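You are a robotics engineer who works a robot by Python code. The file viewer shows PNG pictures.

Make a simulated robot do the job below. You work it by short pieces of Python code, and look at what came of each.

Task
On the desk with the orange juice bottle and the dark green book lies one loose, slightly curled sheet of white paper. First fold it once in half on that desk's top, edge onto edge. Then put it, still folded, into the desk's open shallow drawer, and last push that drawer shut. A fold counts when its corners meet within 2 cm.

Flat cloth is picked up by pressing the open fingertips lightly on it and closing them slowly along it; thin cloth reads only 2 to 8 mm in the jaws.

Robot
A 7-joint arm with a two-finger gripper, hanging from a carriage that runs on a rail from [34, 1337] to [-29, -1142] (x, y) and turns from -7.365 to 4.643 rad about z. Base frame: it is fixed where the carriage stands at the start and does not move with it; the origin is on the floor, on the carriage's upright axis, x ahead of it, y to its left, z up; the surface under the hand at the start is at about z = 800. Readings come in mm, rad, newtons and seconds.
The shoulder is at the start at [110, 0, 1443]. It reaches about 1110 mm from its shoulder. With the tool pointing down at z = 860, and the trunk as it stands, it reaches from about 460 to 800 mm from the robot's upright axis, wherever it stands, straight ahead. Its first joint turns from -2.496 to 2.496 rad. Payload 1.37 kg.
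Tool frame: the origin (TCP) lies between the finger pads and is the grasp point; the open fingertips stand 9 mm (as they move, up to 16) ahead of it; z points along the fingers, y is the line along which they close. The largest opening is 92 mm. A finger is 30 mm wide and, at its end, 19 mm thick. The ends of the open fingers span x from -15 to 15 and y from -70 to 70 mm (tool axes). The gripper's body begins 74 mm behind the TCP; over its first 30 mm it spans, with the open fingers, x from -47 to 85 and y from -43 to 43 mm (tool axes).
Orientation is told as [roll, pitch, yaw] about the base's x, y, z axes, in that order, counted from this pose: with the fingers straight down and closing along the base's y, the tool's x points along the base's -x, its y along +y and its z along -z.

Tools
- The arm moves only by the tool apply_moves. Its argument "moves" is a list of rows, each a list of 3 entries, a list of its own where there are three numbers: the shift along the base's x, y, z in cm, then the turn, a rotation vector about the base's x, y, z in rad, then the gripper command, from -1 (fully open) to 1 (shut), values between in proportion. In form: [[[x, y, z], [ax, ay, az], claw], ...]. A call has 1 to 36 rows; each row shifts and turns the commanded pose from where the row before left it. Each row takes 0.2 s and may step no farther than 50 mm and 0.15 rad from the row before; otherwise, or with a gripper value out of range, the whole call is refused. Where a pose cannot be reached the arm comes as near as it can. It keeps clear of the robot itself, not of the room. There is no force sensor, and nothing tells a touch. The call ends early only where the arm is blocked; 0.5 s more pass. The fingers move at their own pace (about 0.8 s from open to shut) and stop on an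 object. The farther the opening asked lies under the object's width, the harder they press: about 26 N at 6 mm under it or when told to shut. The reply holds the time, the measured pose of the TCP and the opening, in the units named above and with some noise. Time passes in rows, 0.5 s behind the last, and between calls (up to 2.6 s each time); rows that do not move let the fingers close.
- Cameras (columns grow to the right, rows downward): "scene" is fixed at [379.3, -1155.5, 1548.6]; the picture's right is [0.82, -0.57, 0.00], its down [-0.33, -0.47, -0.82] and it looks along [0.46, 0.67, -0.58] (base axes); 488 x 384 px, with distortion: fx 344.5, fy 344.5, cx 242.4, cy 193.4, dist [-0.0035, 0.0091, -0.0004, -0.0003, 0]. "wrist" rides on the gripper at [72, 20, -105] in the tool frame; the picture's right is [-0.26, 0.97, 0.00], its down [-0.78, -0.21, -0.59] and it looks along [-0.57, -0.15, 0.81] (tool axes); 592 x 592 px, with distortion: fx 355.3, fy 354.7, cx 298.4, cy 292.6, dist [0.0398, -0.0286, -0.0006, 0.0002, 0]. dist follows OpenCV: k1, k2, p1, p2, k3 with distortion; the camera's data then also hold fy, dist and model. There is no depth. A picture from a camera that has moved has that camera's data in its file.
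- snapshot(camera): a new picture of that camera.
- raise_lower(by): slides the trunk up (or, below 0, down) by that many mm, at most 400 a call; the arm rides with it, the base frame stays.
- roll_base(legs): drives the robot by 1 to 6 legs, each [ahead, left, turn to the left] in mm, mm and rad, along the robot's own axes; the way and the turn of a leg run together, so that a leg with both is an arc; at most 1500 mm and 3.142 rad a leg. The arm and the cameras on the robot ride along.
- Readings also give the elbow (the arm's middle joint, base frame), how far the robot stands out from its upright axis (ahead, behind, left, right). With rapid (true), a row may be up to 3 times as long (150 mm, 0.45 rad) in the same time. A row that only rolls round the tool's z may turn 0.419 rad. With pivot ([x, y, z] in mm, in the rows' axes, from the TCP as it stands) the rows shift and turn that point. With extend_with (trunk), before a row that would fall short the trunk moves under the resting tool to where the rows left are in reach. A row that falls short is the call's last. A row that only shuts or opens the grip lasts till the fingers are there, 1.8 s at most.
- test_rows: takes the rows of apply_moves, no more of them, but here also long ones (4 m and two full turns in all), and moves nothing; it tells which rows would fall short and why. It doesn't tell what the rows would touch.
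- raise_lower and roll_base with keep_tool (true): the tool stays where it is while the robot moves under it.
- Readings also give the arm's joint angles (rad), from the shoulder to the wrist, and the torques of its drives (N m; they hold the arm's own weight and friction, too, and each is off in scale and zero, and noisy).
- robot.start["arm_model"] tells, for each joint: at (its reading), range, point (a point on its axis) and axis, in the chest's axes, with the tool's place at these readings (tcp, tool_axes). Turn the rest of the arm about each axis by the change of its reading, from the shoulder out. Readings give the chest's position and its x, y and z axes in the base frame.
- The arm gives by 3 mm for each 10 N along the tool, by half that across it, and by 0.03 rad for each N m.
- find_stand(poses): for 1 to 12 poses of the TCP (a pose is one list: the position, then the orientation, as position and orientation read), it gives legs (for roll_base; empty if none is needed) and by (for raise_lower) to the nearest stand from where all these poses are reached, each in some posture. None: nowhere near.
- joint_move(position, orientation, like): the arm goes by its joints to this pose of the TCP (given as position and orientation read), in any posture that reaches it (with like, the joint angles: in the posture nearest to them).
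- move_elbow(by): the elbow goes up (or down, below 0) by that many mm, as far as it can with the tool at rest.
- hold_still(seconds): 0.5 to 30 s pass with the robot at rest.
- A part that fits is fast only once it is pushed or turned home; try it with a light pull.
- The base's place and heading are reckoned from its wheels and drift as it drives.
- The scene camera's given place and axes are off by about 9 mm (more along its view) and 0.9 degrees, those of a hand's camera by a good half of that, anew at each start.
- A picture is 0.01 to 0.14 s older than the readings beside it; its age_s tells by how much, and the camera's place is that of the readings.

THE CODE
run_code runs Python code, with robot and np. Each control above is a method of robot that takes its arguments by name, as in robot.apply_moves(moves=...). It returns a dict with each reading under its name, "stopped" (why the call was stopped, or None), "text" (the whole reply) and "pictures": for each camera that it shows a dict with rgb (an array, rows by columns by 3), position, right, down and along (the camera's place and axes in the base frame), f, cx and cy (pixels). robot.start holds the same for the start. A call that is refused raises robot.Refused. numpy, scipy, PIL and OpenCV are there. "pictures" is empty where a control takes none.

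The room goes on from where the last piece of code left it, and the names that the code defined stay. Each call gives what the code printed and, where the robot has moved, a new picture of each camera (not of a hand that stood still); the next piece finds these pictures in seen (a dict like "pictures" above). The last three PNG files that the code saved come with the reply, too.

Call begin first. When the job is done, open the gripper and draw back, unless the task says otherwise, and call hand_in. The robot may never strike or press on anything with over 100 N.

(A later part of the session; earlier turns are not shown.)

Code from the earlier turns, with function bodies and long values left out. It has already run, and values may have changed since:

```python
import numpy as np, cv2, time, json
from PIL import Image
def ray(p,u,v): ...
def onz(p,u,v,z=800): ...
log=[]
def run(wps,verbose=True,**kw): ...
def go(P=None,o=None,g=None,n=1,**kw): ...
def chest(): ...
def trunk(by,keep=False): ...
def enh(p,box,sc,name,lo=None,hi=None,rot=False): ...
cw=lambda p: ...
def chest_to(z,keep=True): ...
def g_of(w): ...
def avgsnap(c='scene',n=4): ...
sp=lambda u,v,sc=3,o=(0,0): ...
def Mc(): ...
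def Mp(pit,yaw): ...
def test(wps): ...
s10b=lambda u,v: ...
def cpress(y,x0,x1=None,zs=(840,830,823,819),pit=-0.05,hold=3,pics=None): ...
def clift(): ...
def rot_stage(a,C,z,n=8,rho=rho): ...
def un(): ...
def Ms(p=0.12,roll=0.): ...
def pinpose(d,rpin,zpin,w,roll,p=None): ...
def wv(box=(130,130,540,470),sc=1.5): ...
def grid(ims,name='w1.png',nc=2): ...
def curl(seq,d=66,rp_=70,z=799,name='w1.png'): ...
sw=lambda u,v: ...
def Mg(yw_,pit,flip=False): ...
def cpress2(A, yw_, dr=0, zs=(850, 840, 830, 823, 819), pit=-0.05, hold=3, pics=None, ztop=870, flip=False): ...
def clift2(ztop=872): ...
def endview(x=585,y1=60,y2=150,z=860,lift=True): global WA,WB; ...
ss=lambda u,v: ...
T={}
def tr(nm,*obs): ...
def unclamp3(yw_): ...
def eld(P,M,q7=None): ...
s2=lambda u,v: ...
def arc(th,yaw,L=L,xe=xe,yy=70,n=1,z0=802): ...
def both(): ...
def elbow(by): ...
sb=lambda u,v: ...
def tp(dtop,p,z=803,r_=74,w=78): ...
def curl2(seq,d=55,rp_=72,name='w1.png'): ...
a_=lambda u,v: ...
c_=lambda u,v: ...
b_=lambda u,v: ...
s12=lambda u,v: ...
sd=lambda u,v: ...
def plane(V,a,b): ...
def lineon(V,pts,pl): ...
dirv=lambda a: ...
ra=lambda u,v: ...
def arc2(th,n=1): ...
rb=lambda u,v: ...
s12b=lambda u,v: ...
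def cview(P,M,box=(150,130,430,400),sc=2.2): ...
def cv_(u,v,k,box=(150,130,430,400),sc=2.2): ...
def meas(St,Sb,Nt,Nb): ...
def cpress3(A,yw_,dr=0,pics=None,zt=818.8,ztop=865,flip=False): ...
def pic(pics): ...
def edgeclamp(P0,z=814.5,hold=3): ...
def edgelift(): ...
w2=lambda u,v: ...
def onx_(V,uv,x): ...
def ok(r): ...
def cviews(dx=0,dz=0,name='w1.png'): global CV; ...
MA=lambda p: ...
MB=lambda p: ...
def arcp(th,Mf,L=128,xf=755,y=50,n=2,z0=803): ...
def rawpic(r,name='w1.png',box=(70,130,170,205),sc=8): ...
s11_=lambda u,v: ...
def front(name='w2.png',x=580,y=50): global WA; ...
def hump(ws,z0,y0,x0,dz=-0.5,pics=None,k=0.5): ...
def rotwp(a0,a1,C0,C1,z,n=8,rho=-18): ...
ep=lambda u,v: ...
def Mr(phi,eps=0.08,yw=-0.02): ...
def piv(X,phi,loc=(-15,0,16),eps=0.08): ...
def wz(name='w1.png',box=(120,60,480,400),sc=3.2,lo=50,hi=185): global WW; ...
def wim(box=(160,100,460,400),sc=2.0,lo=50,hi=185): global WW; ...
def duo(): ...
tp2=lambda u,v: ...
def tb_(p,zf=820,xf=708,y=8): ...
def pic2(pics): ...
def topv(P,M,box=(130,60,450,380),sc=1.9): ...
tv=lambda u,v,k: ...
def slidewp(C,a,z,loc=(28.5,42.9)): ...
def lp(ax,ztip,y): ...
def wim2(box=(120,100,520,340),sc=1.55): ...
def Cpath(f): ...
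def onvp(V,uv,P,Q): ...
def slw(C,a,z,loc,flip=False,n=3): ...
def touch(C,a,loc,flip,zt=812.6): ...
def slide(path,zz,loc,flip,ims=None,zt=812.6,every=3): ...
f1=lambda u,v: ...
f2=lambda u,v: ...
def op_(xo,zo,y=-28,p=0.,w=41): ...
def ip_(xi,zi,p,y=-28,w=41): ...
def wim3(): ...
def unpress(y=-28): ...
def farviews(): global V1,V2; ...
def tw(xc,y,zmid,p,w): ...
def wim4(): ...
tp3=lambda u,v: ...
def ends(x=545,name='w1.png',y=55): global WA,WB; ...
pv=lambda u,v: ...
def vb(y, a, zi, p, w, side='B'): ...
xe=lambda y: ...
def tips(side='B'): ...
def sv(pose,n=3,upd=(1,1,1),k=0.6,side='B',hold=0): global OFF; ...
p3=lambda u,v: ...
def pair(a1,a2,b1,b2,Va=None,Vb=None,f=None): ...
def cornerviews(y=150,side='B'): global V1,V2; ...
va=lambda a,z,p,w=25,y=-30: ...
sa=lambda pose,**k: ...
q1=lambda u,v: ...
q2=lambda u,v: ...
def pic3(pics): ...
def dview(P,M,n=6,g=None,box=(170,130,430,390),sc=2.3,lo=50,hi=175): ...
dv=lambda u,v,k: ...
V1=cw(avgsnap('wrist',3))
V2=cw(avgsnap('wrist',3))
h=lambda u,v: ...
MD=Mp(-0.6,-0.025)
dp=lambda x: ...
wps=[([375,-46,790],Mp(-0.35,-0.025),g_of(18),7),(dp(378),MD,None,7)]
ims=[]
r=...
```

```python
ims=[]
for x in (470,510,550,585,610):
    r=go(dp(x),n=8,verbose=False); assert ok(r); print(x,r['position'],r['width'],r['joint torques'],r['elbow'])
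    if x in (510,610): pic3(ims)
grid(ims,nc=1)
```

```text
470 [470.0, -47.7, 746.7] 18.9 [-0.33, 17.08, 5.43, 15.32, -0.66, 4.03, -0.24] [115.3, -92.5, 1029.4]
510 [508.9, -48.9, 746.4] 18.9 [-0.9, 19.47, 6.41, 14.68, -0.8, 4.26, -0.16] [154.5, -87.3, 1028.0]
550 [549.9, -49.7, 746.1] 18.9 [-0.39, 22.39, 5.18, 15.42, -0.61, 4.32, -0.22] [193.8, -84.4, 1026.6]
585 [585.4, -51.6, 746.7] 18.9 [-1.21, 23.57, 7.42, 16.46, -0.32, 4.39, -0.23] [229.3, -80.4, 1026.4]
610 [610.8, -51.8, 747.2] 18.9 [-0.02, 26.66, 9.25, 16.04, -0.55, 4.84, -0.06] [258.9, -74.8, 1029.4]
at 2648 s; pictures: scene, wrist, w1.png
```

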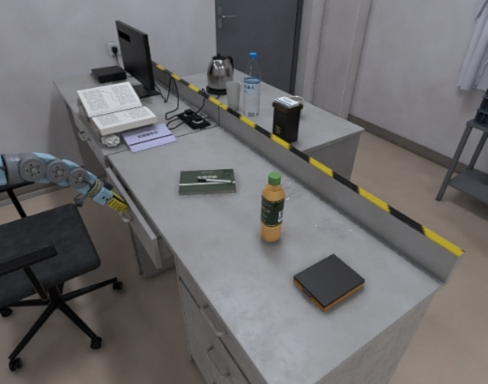

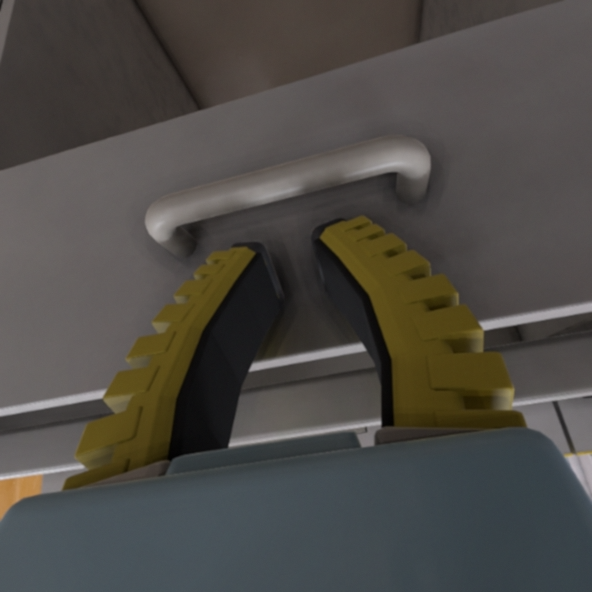

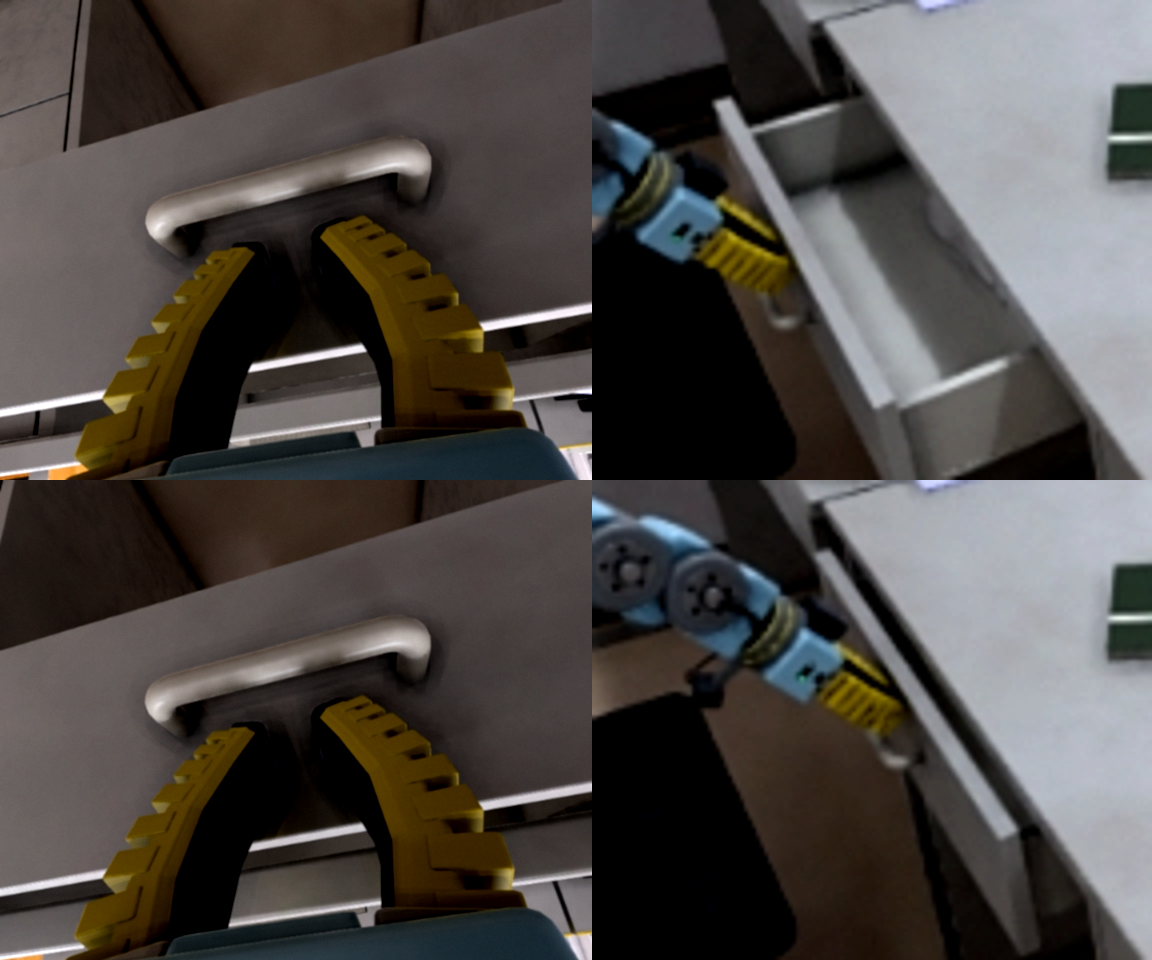

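```python
ims=[]
for x in [616,622,626]+list(range(629,672,3)):
    r=go(dp(x),n=2,verbose=False); t=r['joint torques']; print(x,r['position'],r['width'],t[1],t[3],t[5],r['orientation'][1])
    if not ok(r) or t[5]>6.3 or t[3]>21: break
pic3(ims); grid(ims,nc=1)
```

```text
616 [616.8, -50.9, 746.7] 18.9 25.12 14.81 4.27 -0.61
622 [621.2, -50.7, 745.5] 18.9 26.88 16.5 4.7 -0.61
626 [625.4, -51.3, 746.2] 18.9 27.96 16.58 5.0 -0.61
629 [627.3, -51.6, 746.1] 18.9 29.34 18.88 5.36 -0.61
632 [632.6, -52.3, 748.3] 18.9 25.09 15.09 4.12 -0.611
635 [635.0, -52.8, 747.3] 18.9 24.58 13.36 3.92 -0.613
638 [638.1, -51.9, 747.8] 18.9 23.85 12.53 3.36 -0.611
641 [641.1, -53.8, 746.7] 18.9 22.8 13.38 3.22 -0.611
644 [644.7, -52.5, 747.4] 18.9 27.33 16.27 4.62 -0.608
647 [645.7, -53.1, 747.1] 18.9 27.6 17.11 4.66 -0.608
650 [650.2, -53.2, 748.2] 18.9 30.41 19.87 5.5 -0.608
653 [652.6, -53.6, 748.4] 18.9 27.61 17.06 4.52 -0.608
656 [657.0, -52.0, 746.8] 18.9 22.69 11.21 2.51 -0.61
659 [658.4, -52.9, 747.6] 18.9 29.31 16.75 4.99 -0.61
662 [659.4, -52.5, 748.3] 18.9 30.28 15.23 4.6 -0.611
665 [659.8, -52.6, 748.0] 18.3 37.72 19.14 6.78 -0.616
at 2659 s; pictures: scene, wrist, w1.png
```

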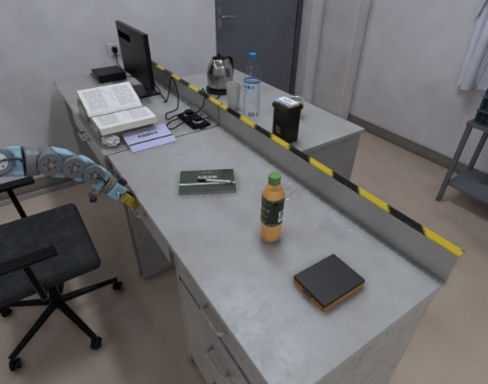

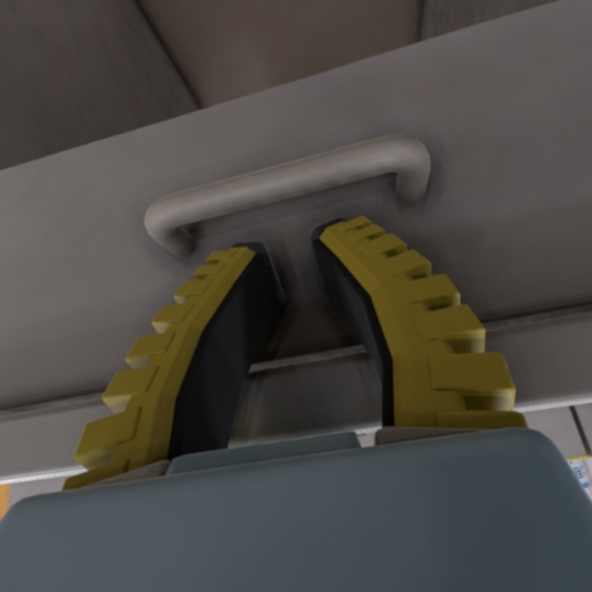

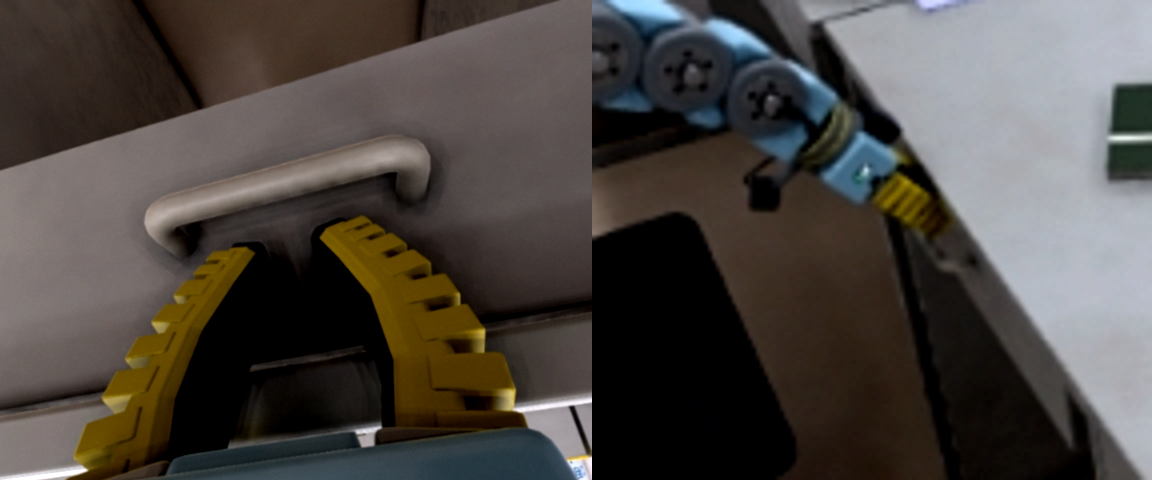

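```python
r=go(dp(640),n=4,verbose=False); assert ok(r); print(r['position'],r['joint torques'])
r=go(dp(615),n=4,verbose=False); assert ok(r)
ME=Mp(-1.1,-0.025); dq=lambda x:[x,-46-0.025*(x-402),743]
assert test([(dq(610),ME,None,1),(dq(675),ME,None,1)])
r=go(dq(610),ME,n=10,verbose=False); assert ok(r); print(r['position'],r['elbow'],r['joint torques'])
ims=[]; pic3(ims)
r=go(dq(645),n=7,verbose=False); assert ok(r); t0=np.array(r['joint torques']); print(r['position'],t0)
for x in [650,654,657,660,662.5,665,667.5,670]:
    r=go(dq(x),n=2,verbose=False); t=np.array(r['joint torques']); print(x,r['position'],r['width'],(t-t0)[[1,3,5]].round(1),r['orientation'][1])
    if not ok(r) or (t-t0)[1]>19 or x-r['position'][0]>6: break
pic3(ims); grid(ims,nc=1)
```

```text
[643.2, -51.3, 748.5] [0.18, 13.1, 6.87, 6.35, -0.11, 0.75, -0.17]
every row is in reach
[612.2, -51.1, 742.0] [204.5, -29.7, 985.4] [-0.76, 11.29, -0.09, 7.14, 0.03, 1.25, -0.12]
[646.8, -50.3, 742.6] [-1.38 13.56  0.17  7.12  0.02  1.46 -0.23]
650 [652.2, -50.7, 741.3] 18.9 [1.6 1.1 0.1] -1.107
654 [656.9, -49.8, 744.1] 18.9 [-0.1 -0.3 -0.1] -1.107
657 [658.2, -51.7, 741.7] 18.9 [ 0.3 -0.2 -0.1] -1.107
660 [661.8, -52.7, 740.6] 18.9 [3.3 2.9 0.4] -1.107
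662.5 [662.0, -52.5, 740.2] 18.9 [ 8.3  4.6 -0.1] -1.106
665 [664.7, -52.5, 741.2] 18.9 [8.  3.4 0.2] -1.106
667.5 [665.7, -52.8, 740.0] 18.9 [ 8.2  3.  -0.1] -1.104
670 [668.9, -52.2, 740.4] 18.9 [10.5  4.7  1.1] -1.103
at 2671 s; pictures: scene, wrist, w1.png
```

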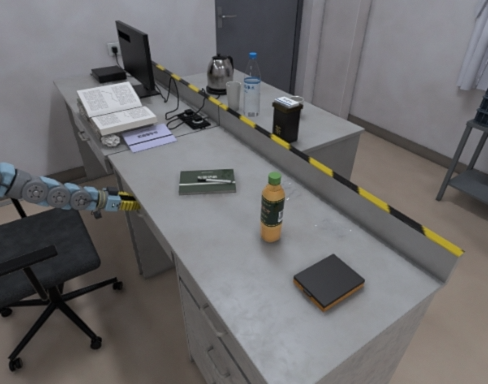

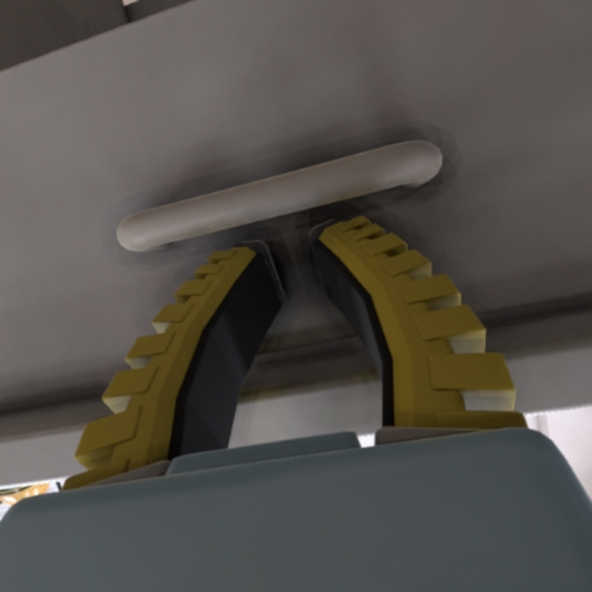

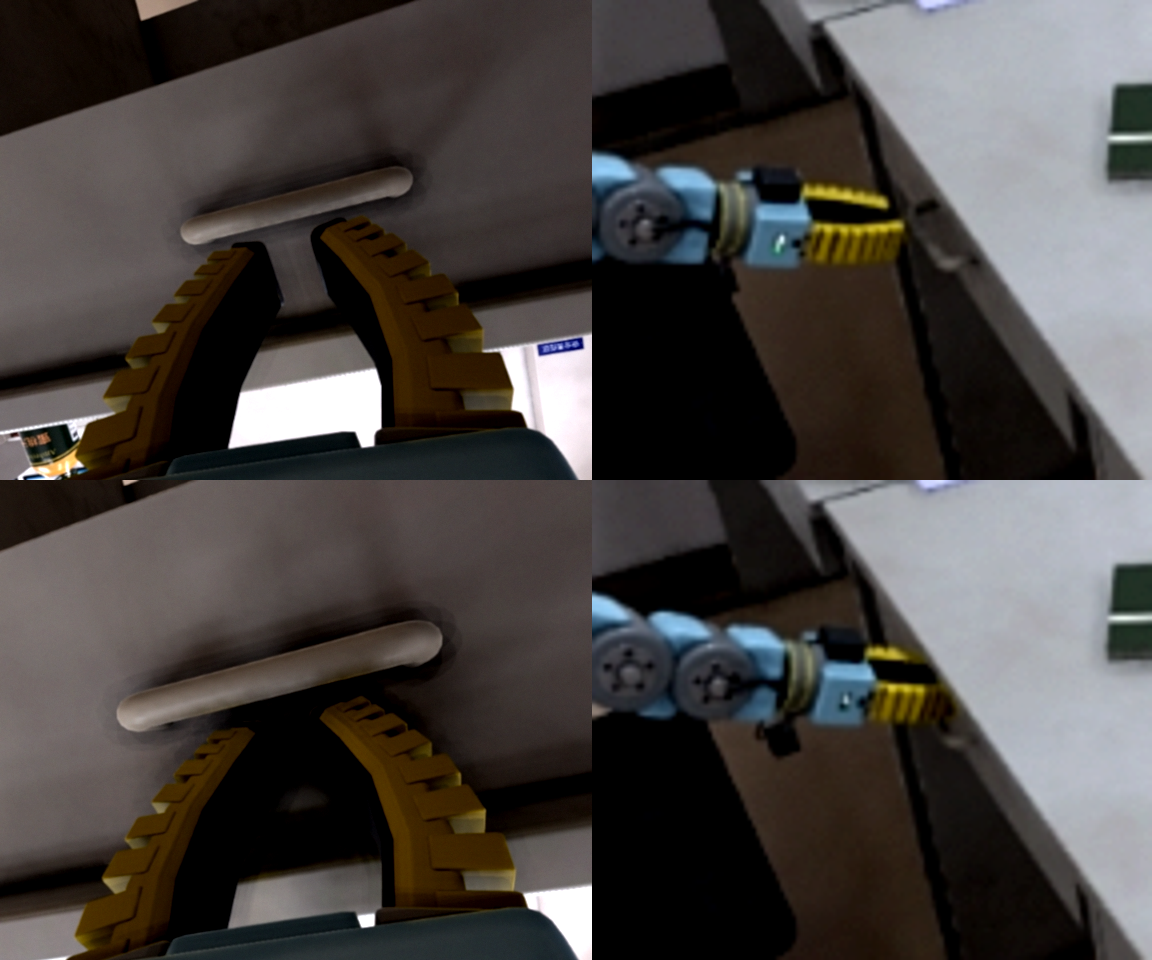

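```python
ims=[]
for x in np.arange(672.5,690,2.5):
    r=go(dq(x),n=2,verbose=False); t=np.array(r['joint torques']); print(x,r['position'],r['width'],(t-t0)[[1,3,5]].round(1),r['orientation'][1])
    if not ok(r) or (t-t0)[1]>20 or x-r['position'][0]>6.5: break
pic3(ims); grid(ims,nc=1)
```

```text
672.5 [670.1, -51.9, 740.4] 18.9 [11.   5.5  0.9] -1.103
675.0 [673.4, -51.9, 741.4] 18.9 [11.4  7.6  1.5] -1.104
677.5 [674.7, -52.4, 741.1] 18.9 [14.   9.   2.7] -1.103
680.0 [677.2, -51.1, 741.4] 18.9 [15.4  9.2  2.6] -1.103
682.5 [680.7, -52.7, 742.4] 18.9 [18.5 13.7  3.8] -1.102
685.0 [684.3, -51.8, 739.7] 18.9 [12.5  6.4  1.4] -1.107
687.5 [686.3, -52.2, 740.7] 18.9 [10.8  5.9  1.3] -1.107
at 2676 s; pictures: scene, wrist, w1.png
```

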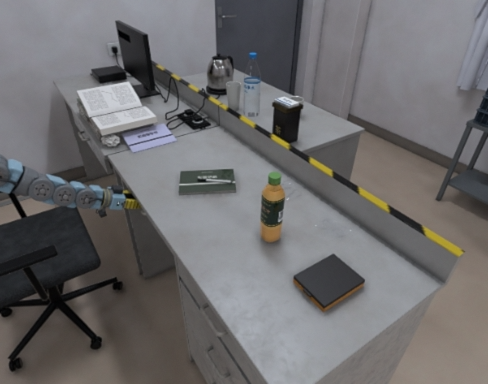

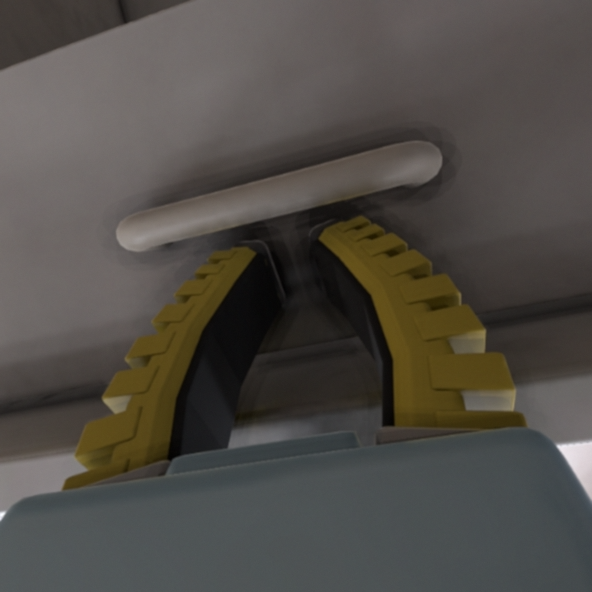

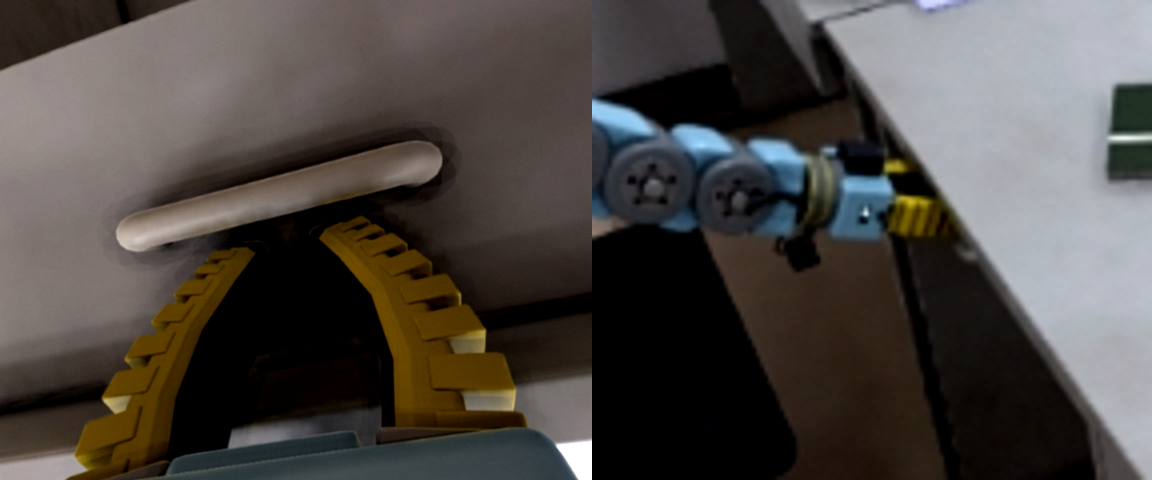

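```python
r=go(dq(660),n=5,verbose=False); assert ok(r)
r=go(dq(600),n=6,verbose=False); assert ok(r)
wps=[([590,-220,745],Mp(-1.0,-0.35),-1,14)]
assert test(wps)
r=run(wps,verbose=False); assert ok(r); print(r['elbow'])
V1=cw(avgsnap('wrist',3)); enh(V1,(0,0,592,440),2,'w1.png',20,140)
r=go([590,-290,745],Mp(-1.0,-0.1),n=8,verbose=False); assert ok(r); print(r['elbow'])
V2=cw(avgsnap('wrist',3)); enh(V2,(0,0,592,440),2,'w2.png',20,140)
```

```text
every row is in reach
[209.9, -76.3, 997.2]
[275.0, -150.4, 1043.6]
at 2684 s; pictures: scene, wrist, w1.png, w2.png
```

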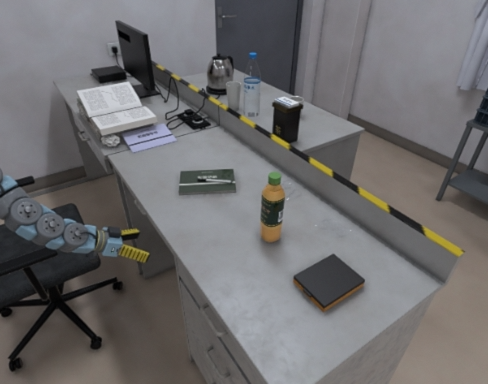

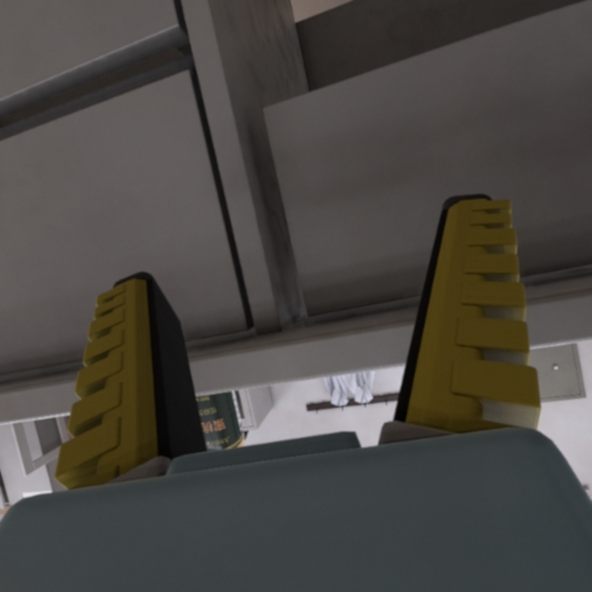

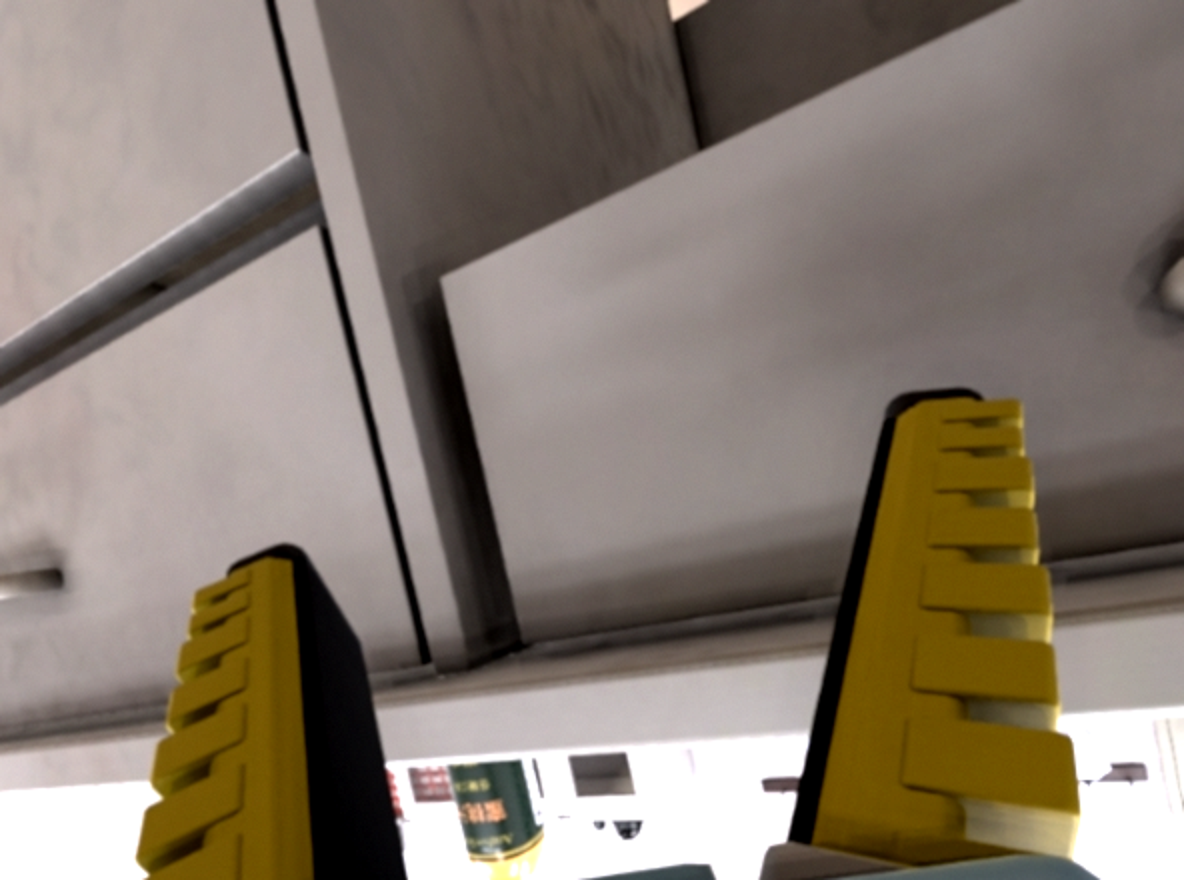

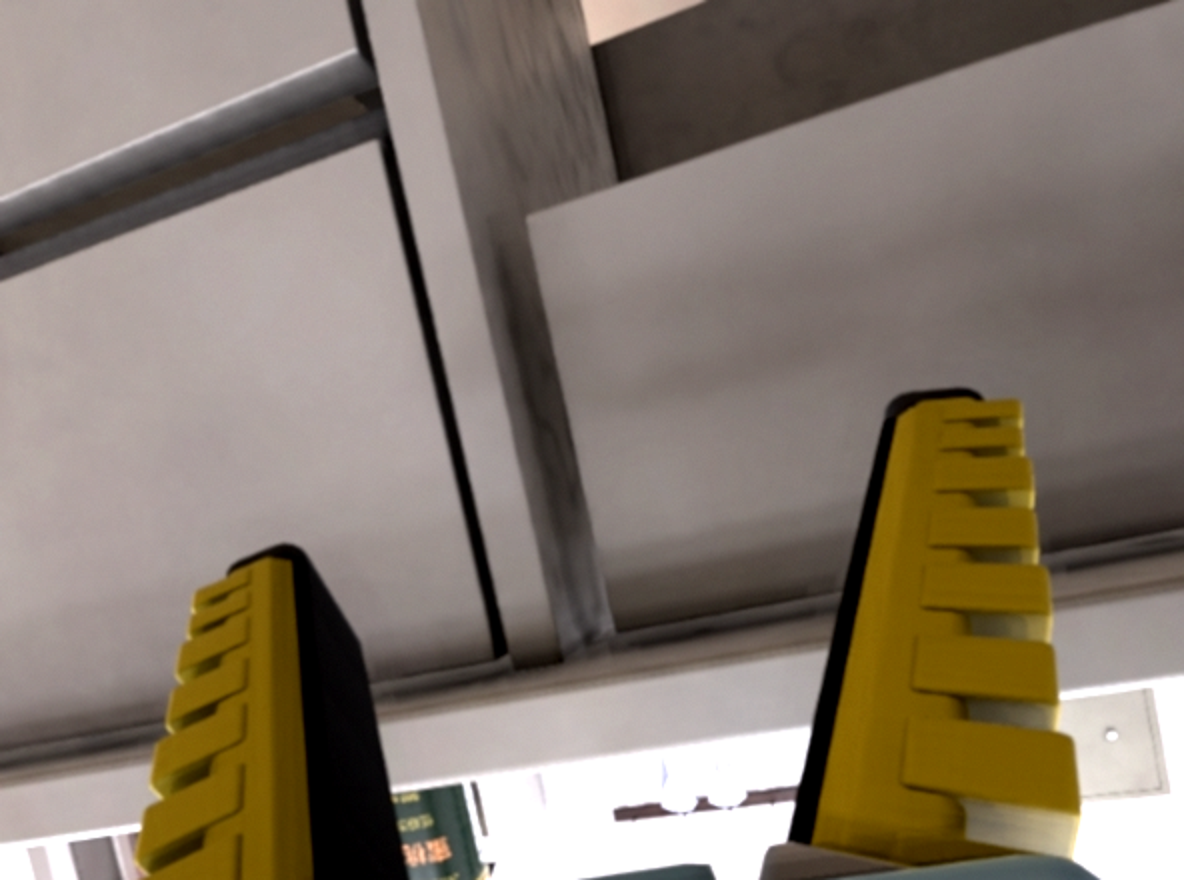

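```python
for nm,a,b in [('dr_lo',(440,278),(526,215)),('dr_hi',(521,646),(616,631)),('cab_lo',(320,226),(378,140)),('cab_hi',(418,663),(494,658)),('post',(467,670),(563,660)),('cab2',(298,152),(354,50))]:
    tr(nm,(V1,*h(*a)),(V2,*h(*b))); print('   recess',(T[nm][0]-xe(T[nm][1])).round(1))
```

```text
dr_lo [ 699.7 -314.5  628.7] [0.3, 0.3]
   recess 49.6
dr_hi [ 697.1 -314.2  769. ] [0.6, 0.6]
   recess 47.0
cab_lo [ 686.4 -353.5  597.8] [0.3, 0.3]
   recess 37.4
cab_hi [ 682.5 -353.1  767.9] [0.0, 0.0]
   recess 33.4
post [ 681.9 -329.7  772.9] [0.4, 0.4]
   recess 32.2
cab2 [ 684.4 -353.7  570.9] [0.4, 0.4]
   recess 35.4
at 2684 s; pictures: none, as the robot has not moved
```

```python
MF=Mp(-1.35,-0.025); dr=lambda x:[x,-46-0.025*(x-402),741]
wps=[(dq(600),ME,g_of(18),14),(dr(630),MF,None,8)]
assert test(wps+[(dr(720),MF,None,1)])
r=run(wps,verbose=False); assert ok(r); print(r['position'],r['elbow'],r['width'])
r=go(dr(672),n=8,verbose=False); assert ok(r); t0=np.array(r['joint torques']); print(r['position'],t0)
ims=[]; pic3(ims)
for x in [678,683]+list(np.arange(686,716,2.5)):
    r=go(dr(x),n=2,verbose=False); t=np.array(r['joint torques']); print(x,r['position'],r['width'],(t-t0)[[1,3,5]].round(1),r['orientation'][1])
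    if not ok(r) or (t-t0)[1]>21 or x-r['position'][0]>7.5: break
pic3(ims); grid(ims,nc=1)
```

```text
would fall short: row 3 (row 3: the arm is stretched; short by 79.0 mm and 0.0 rad; the last pose is in reach with the trunk moved by -100.0 mm; with extend_with the robot looks for a place from which the rows are in reach)
Traceback (most recent call last):
  File "code436", line 3, in <module>
    assert test(wps+[(dr(720),MF,None,1)])
           ~~~~^^^^^^^^^^^^^^^^^^^^^^^^^^^
AssertionError
at 2684 s; pictures: scene, wrist
```

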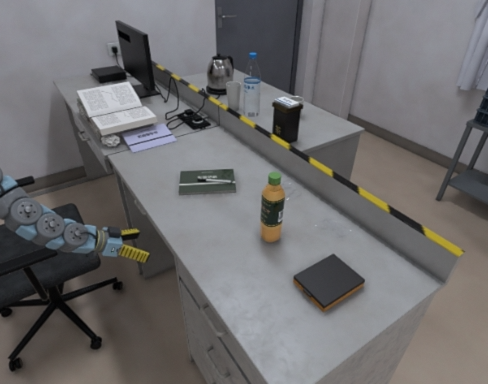

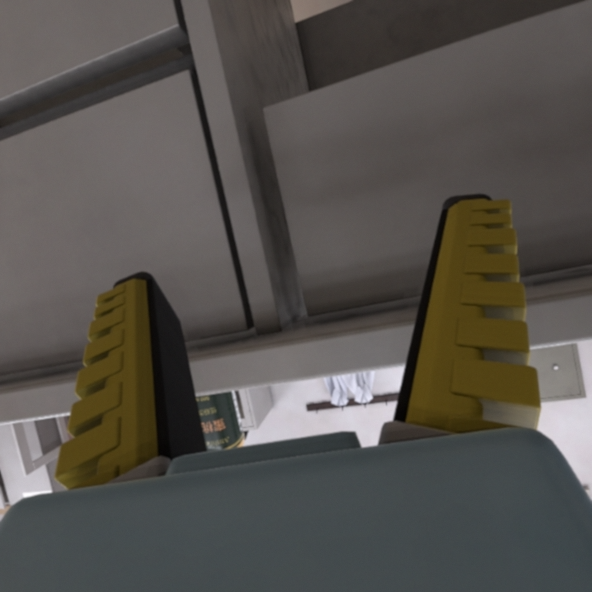

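```python
r=run([(dq(620),ME,g_of(18),14)],verbose=False); assert ok(r)
chest_to(1415); print(log[-1]['position'],log[-1]['elbow'],chest())
MF=Mp(-1.3,-0.025)
test([(dr(640),MF,None,1),(dr(715),MF,None,1)])
```

```text
t 2690.4 pos [621.7, -51.6, 742.8] ori [-0.012, -1.113, -0.014] w 18.6 stop None
  q [-1.286, 0.223, 0.398, -0.29, 0.297, 0.36, 0.744] tau [0.07, 4.75, 9.84, 0.91, 0.93, 1.07, -0.27] elbow [333.9, 79.8, 1035.8] trunk [-378.0, 203.0]
[621.8, -51.7, 742.7] [361.5, 42.4, 1059.0] [  -0.7    0.8 1461.1]
every row is in reach
at 2690 s; pictures: scene, wrist
```

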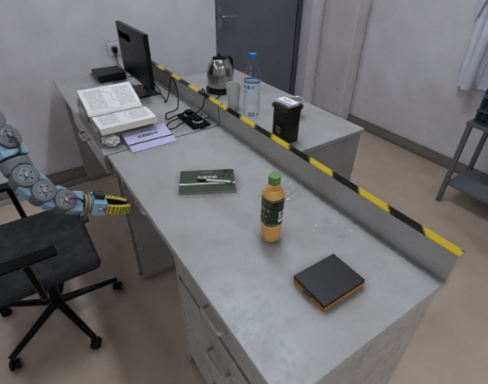

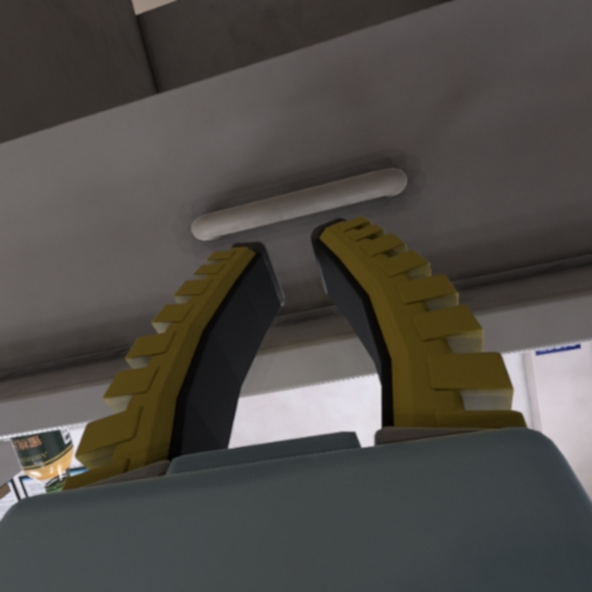

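```python
r=go(dr(640),MF,n=8,verbose=False); assert ok(r); print(r['position'],r['elbow'],r['chest position'])
r=go(dr(672),n=8,verbose=False); assert ok(r); t0=np.array(r['joint torques']); l0=672-r['position'][0]; print(r['position'],r['orientation'],t0)
ims=[]; pic3(ims)
for x in [678,683]+list(np.arange(686,716,2.5)):
    r=go(dr(x),n=2,verbose=False); t=np.array(r['joint torques']); print(x,r['position'],r['width'],(t-t0)[:6].round(1),r['orientation'][1])
    if not ok(r) or np.linalg.norm((t-t0)[:3])>23 or x-r['position'][0]-l0>8.5: break
pic3(ims); grid(ims,nc=1)
```

```text
[640.9, -53.1, 739.9] [317.7, 54.6, 993.4] [-0.6, 0.8, 1461.1]
[672.8, -51.7, 741.3] [-0.006, -1.31, -0.026] [-1.35  7.3  12.54  1.5   0.54  1.41 -0.22]
678 [678.7, -53.4, 740.0] 18.6 [ 0.5  0.4 -0.2  0.6 -0.  -0.1] -1.31
683 [683.5, -53.8, 740.4] 18.6 [ 0.5  1.   0.2  2.  -0.1 -0.1] -1.311
686.0 [686.2, -52.8, 740.3] 18.6 [ 1.9  2.3  0.4  2.8 -0.2 -0.2] -1.312
688.5 [688.1, -53.7, 740.0] 18.6 [ 1.   3.8  3.4  8.3 -0.   0.9] -1.312
691.0 [688.4, -53.9, 739.8] 19.3 [ 0.8  6.5  6.6  7.2  0.1 -0.2] -1.311
693.5 [689.6, -52.7, 739.2] 19.3 [-0.7 11.5  7.6 12.3 -0.2  0.7] -1.31
696.0 [689.1, -53.2, 738.1] 19.9 [-1.7 20.5  6.2 18.4 -0.5 -1.2] -1.312
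698.5 [689.2, -53.2, 737.2] 19.3 [ 0.7 22.   9.3 16.2 -0.4 -2.1] -1.314
at 2700 s; pictures: scene, wrist, w1.png
```

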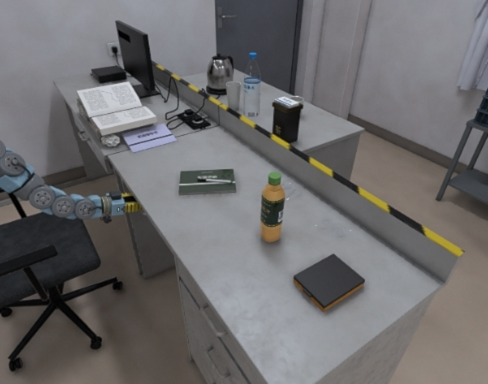

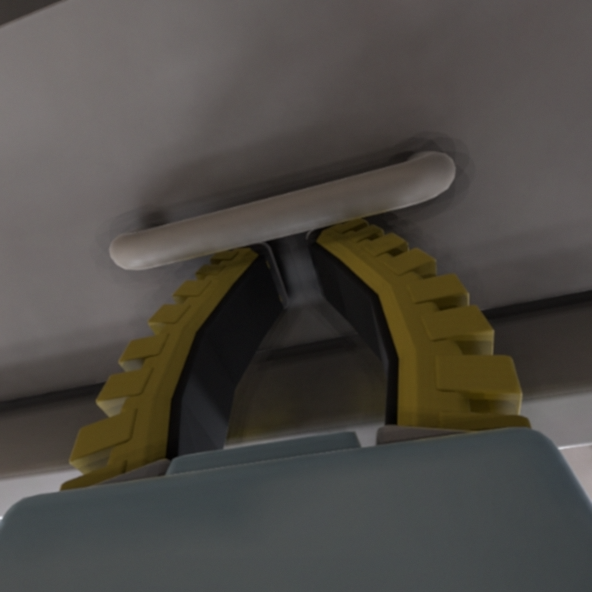

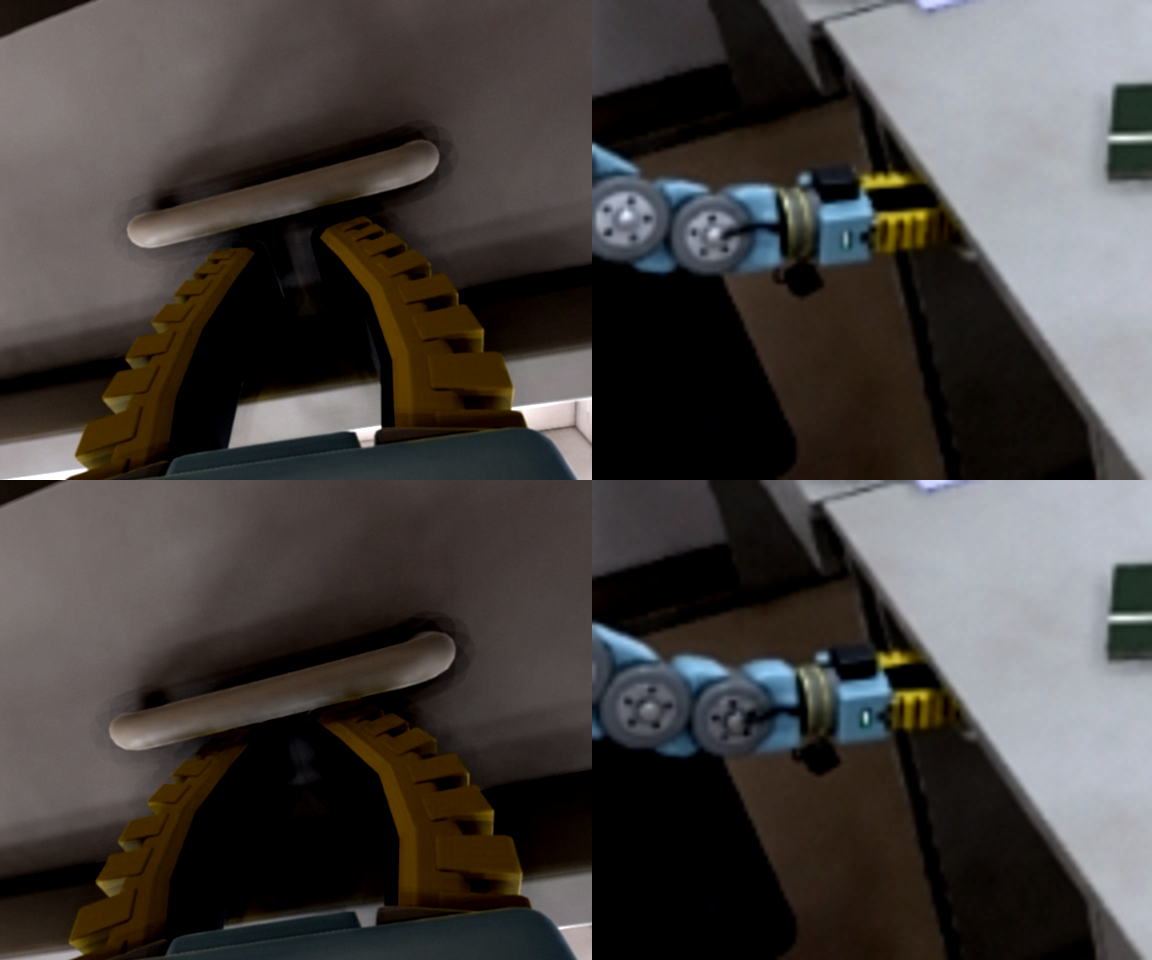

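```python
r=go(dr(680),n=4,verbose=False); assert ok(r); print(r['position'],r['joint torques'])
r=go(dr(630),n=7,verbose=False); assert ok(r)
r=go(dq(595),ME,n=6,verbose=False); assert ok(r); print(r['position'],r['elbow'],r['chest position'])
wps=[([590,-220,745],Mp(-1.0,-0.35),-1,14)]
assert test(wps+[([590,-290,745],Mp(-1.0,-0.1),None,1)])
r=run(wps,verbose=False); assert ok(r); print(r['elbow'])
V1=cw(avgsnap('wrist',3)); enh(V1,(0,0,592,440),2,'w1.png',20,140)
r=go([590,-290,745],Mp(-1.0,-0.1),n=8,verbose=False); assert ok(r); print(r['elbow'])
V2=cw(avgsnap('wrist',3)); enh(V2,(0,0,592,440),2,'w2.png',20,140)
```

```text
[681.6, -53.0, 738.2] [0.1, 6.85, 12.83, 1.37, 0.54, 1.25, -0.22]
!! time: 2705.4
position: [602.2, -51.1, 741.2]
orientation: [-0.004, -1.145, -0.021]
width: 19.7
joint angles: [-1.829, 0.131, 0.325, -0.291, 0.773, 0.283, 1.0]
joint torques: [-0.1, -2.92, 10.44, -3.3, 1.02, 0.79, -0.27]
elbow: [256.0, 88.6, 986.3]
out of reach, approached as far as the arm can: row 6 (row 6: joint 4 at its end (1 is at the shoulder); short by 6.0 mm and 0.035 rad)
joints allow a turn about the tool's z of: [2.094, -4.014]
trunk travel left (down, up): [-378.0, 203.0]
robot x, y, heading: [4.7, -3.5, -0.001]
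stands out: [624.0, 140.0, 181.0, 120.0]
chest position: [-0.7, -0.2, 1460.3]
chest axes: [[1.0, 0.0001, 0.0], [-0.0001, 1.0, -0.0001], [0.0, 0.0001, 1.0]]
Traceback (most recent call last):
  File "code439", line 3, in <module>
    r=go(dq(595),ME,n=6,verbose=False); assert ok(r); print(r['position'],r['elbow'],r['chest position'])
                                               ~~^^^
AssertionError
at 2705 s; pictures: scene, wrist
```

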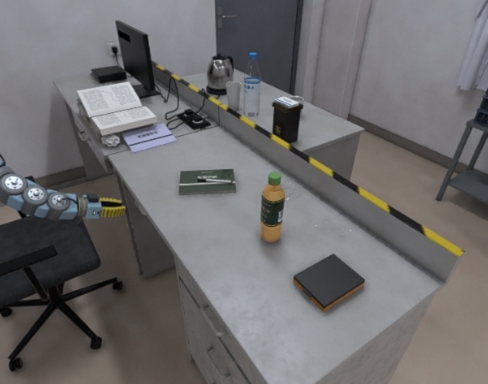

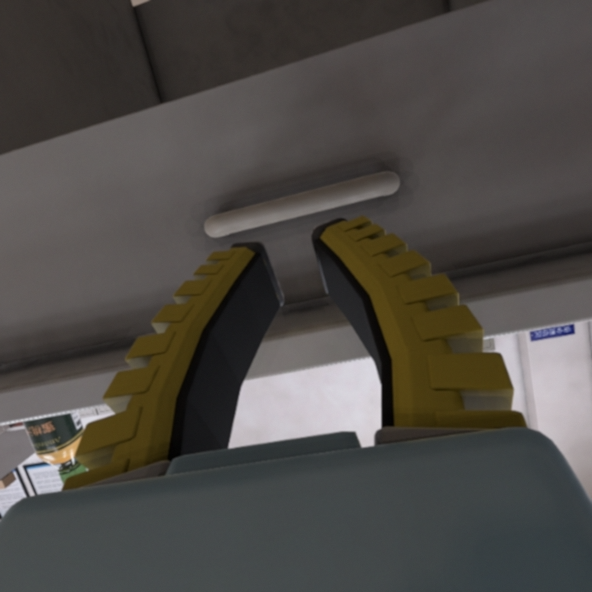

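```python
V1=cw(avgsnap('wrist',3))
# front's lower edge is at z=628.7; the handle's bar stands 26 mm before the face
print('low edge',[ (onz(V1,*p,628.7)).round(1) for p in [(4,154),(161,104),(446,13)]])
a=ray(V1,210,226); b=ray(V1,393,182)
for xb in (665,675,681,690): print(xb,np.round([a[0]+a[1]*(xb-a[0][0])/a[1][0], b[0]+b[1]*(xb+2.5-b[0][0])/b[1][0]],1).tolist())
r=run([(None,None,-1,5)],verbose=False); print(r['width'],r['stopped'])
r=trunk(195)
test([([560,-50,1000],Mp(-1.0,0),None,1)])
```

```text
low edge [array([ 703.3, -240.7,  628.7]), array([ 705.6, -124.9,  628.7]), array([710.5,  46.2, 628.7])]
665 [[665.0, -100.5, 709.1], [667.5, -2.4, 710.6]]
675 [[675.0, -104.4, 708.6], [677.5, -1.1, 710.1]]
681 [[681.0, -106.7, 708.2], [683.5, -0.3, 709.8]]
690 [[690.0, -110.2, 707.7], [692.5, 0.9, 709.3]]
91.7 None
t 2710.4 pos [601.3, -51.8, 935.9] ori [-0.006, -1.145, -0.021] w 91.7 stop None
  q [-1.855, 0.127, 0.323, -0.293, 0.784, 0.279, 1.019] tau [-1.12, -3.24, 10.77, -2.55, 0.91, 0.76, -0.16] elbow [253.3, 87.8, 1183.6] trunk [-573.0, 8.0]
would fall short: row 1 (row 1: joint 4 at its end (1 is at the shoulder); short by 77.0 mm and 0.14 rad; another posture of the arm reaches the last pose; with extend_with the robot looks for a place from which the rows are in reach)
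at 2710 s; pictures: scene, wrist
```

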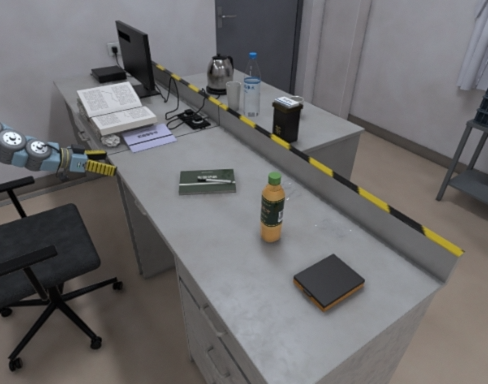

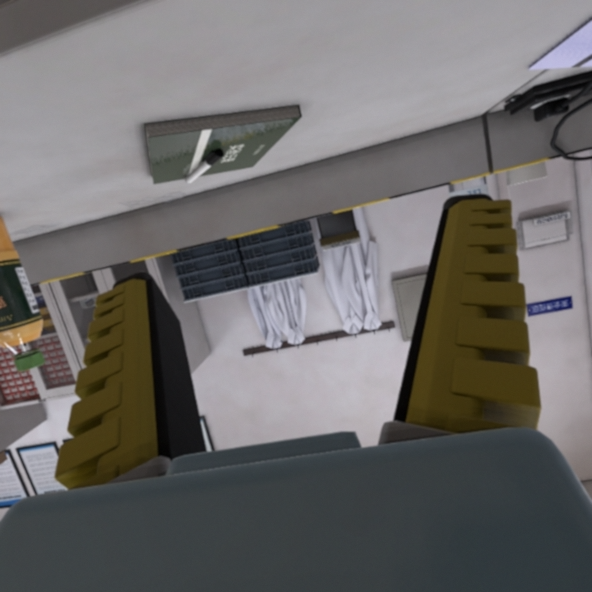

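```python
robot.hold_still(seconds=2.0)
a=robot.start['pictures']['scene']['rgb']; b=avgsnap('scene',3)['rgb']
im=np.vstack([cv2.resize(x[40:340,0:420],None,fx=2.2,fy=2.2,interpolation=cv2.INTER_CUBIC) for x in (a,b)])
Image.fromarray(im).save('s.png')
```

```text
at 2712 s; pictures: scene, wrist, s.png
```

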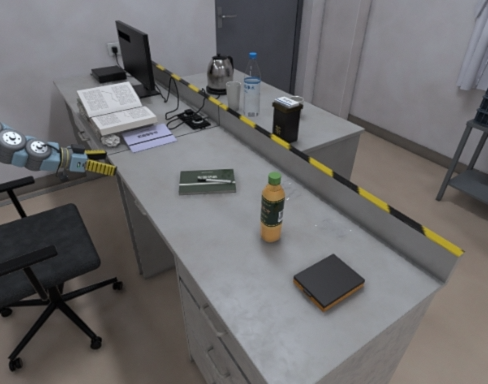

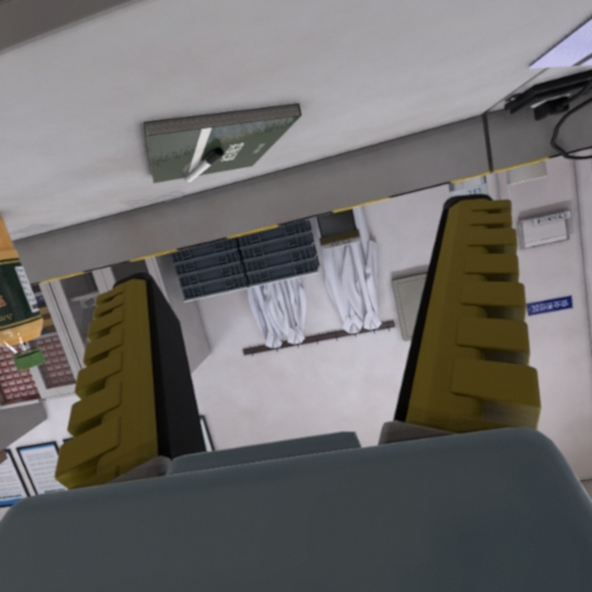

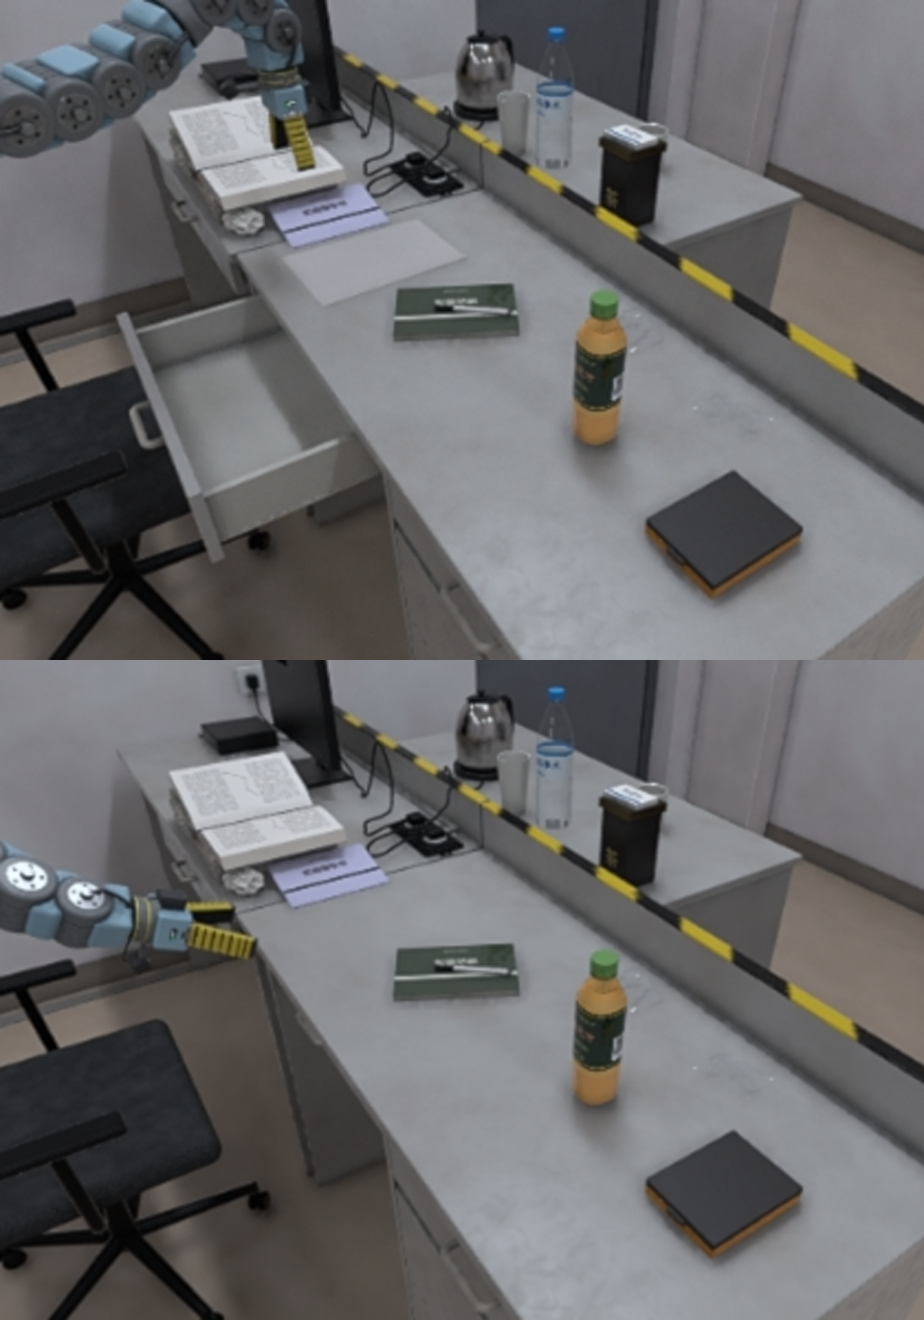

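Request:
hand_in()

```text
Handed in.
```

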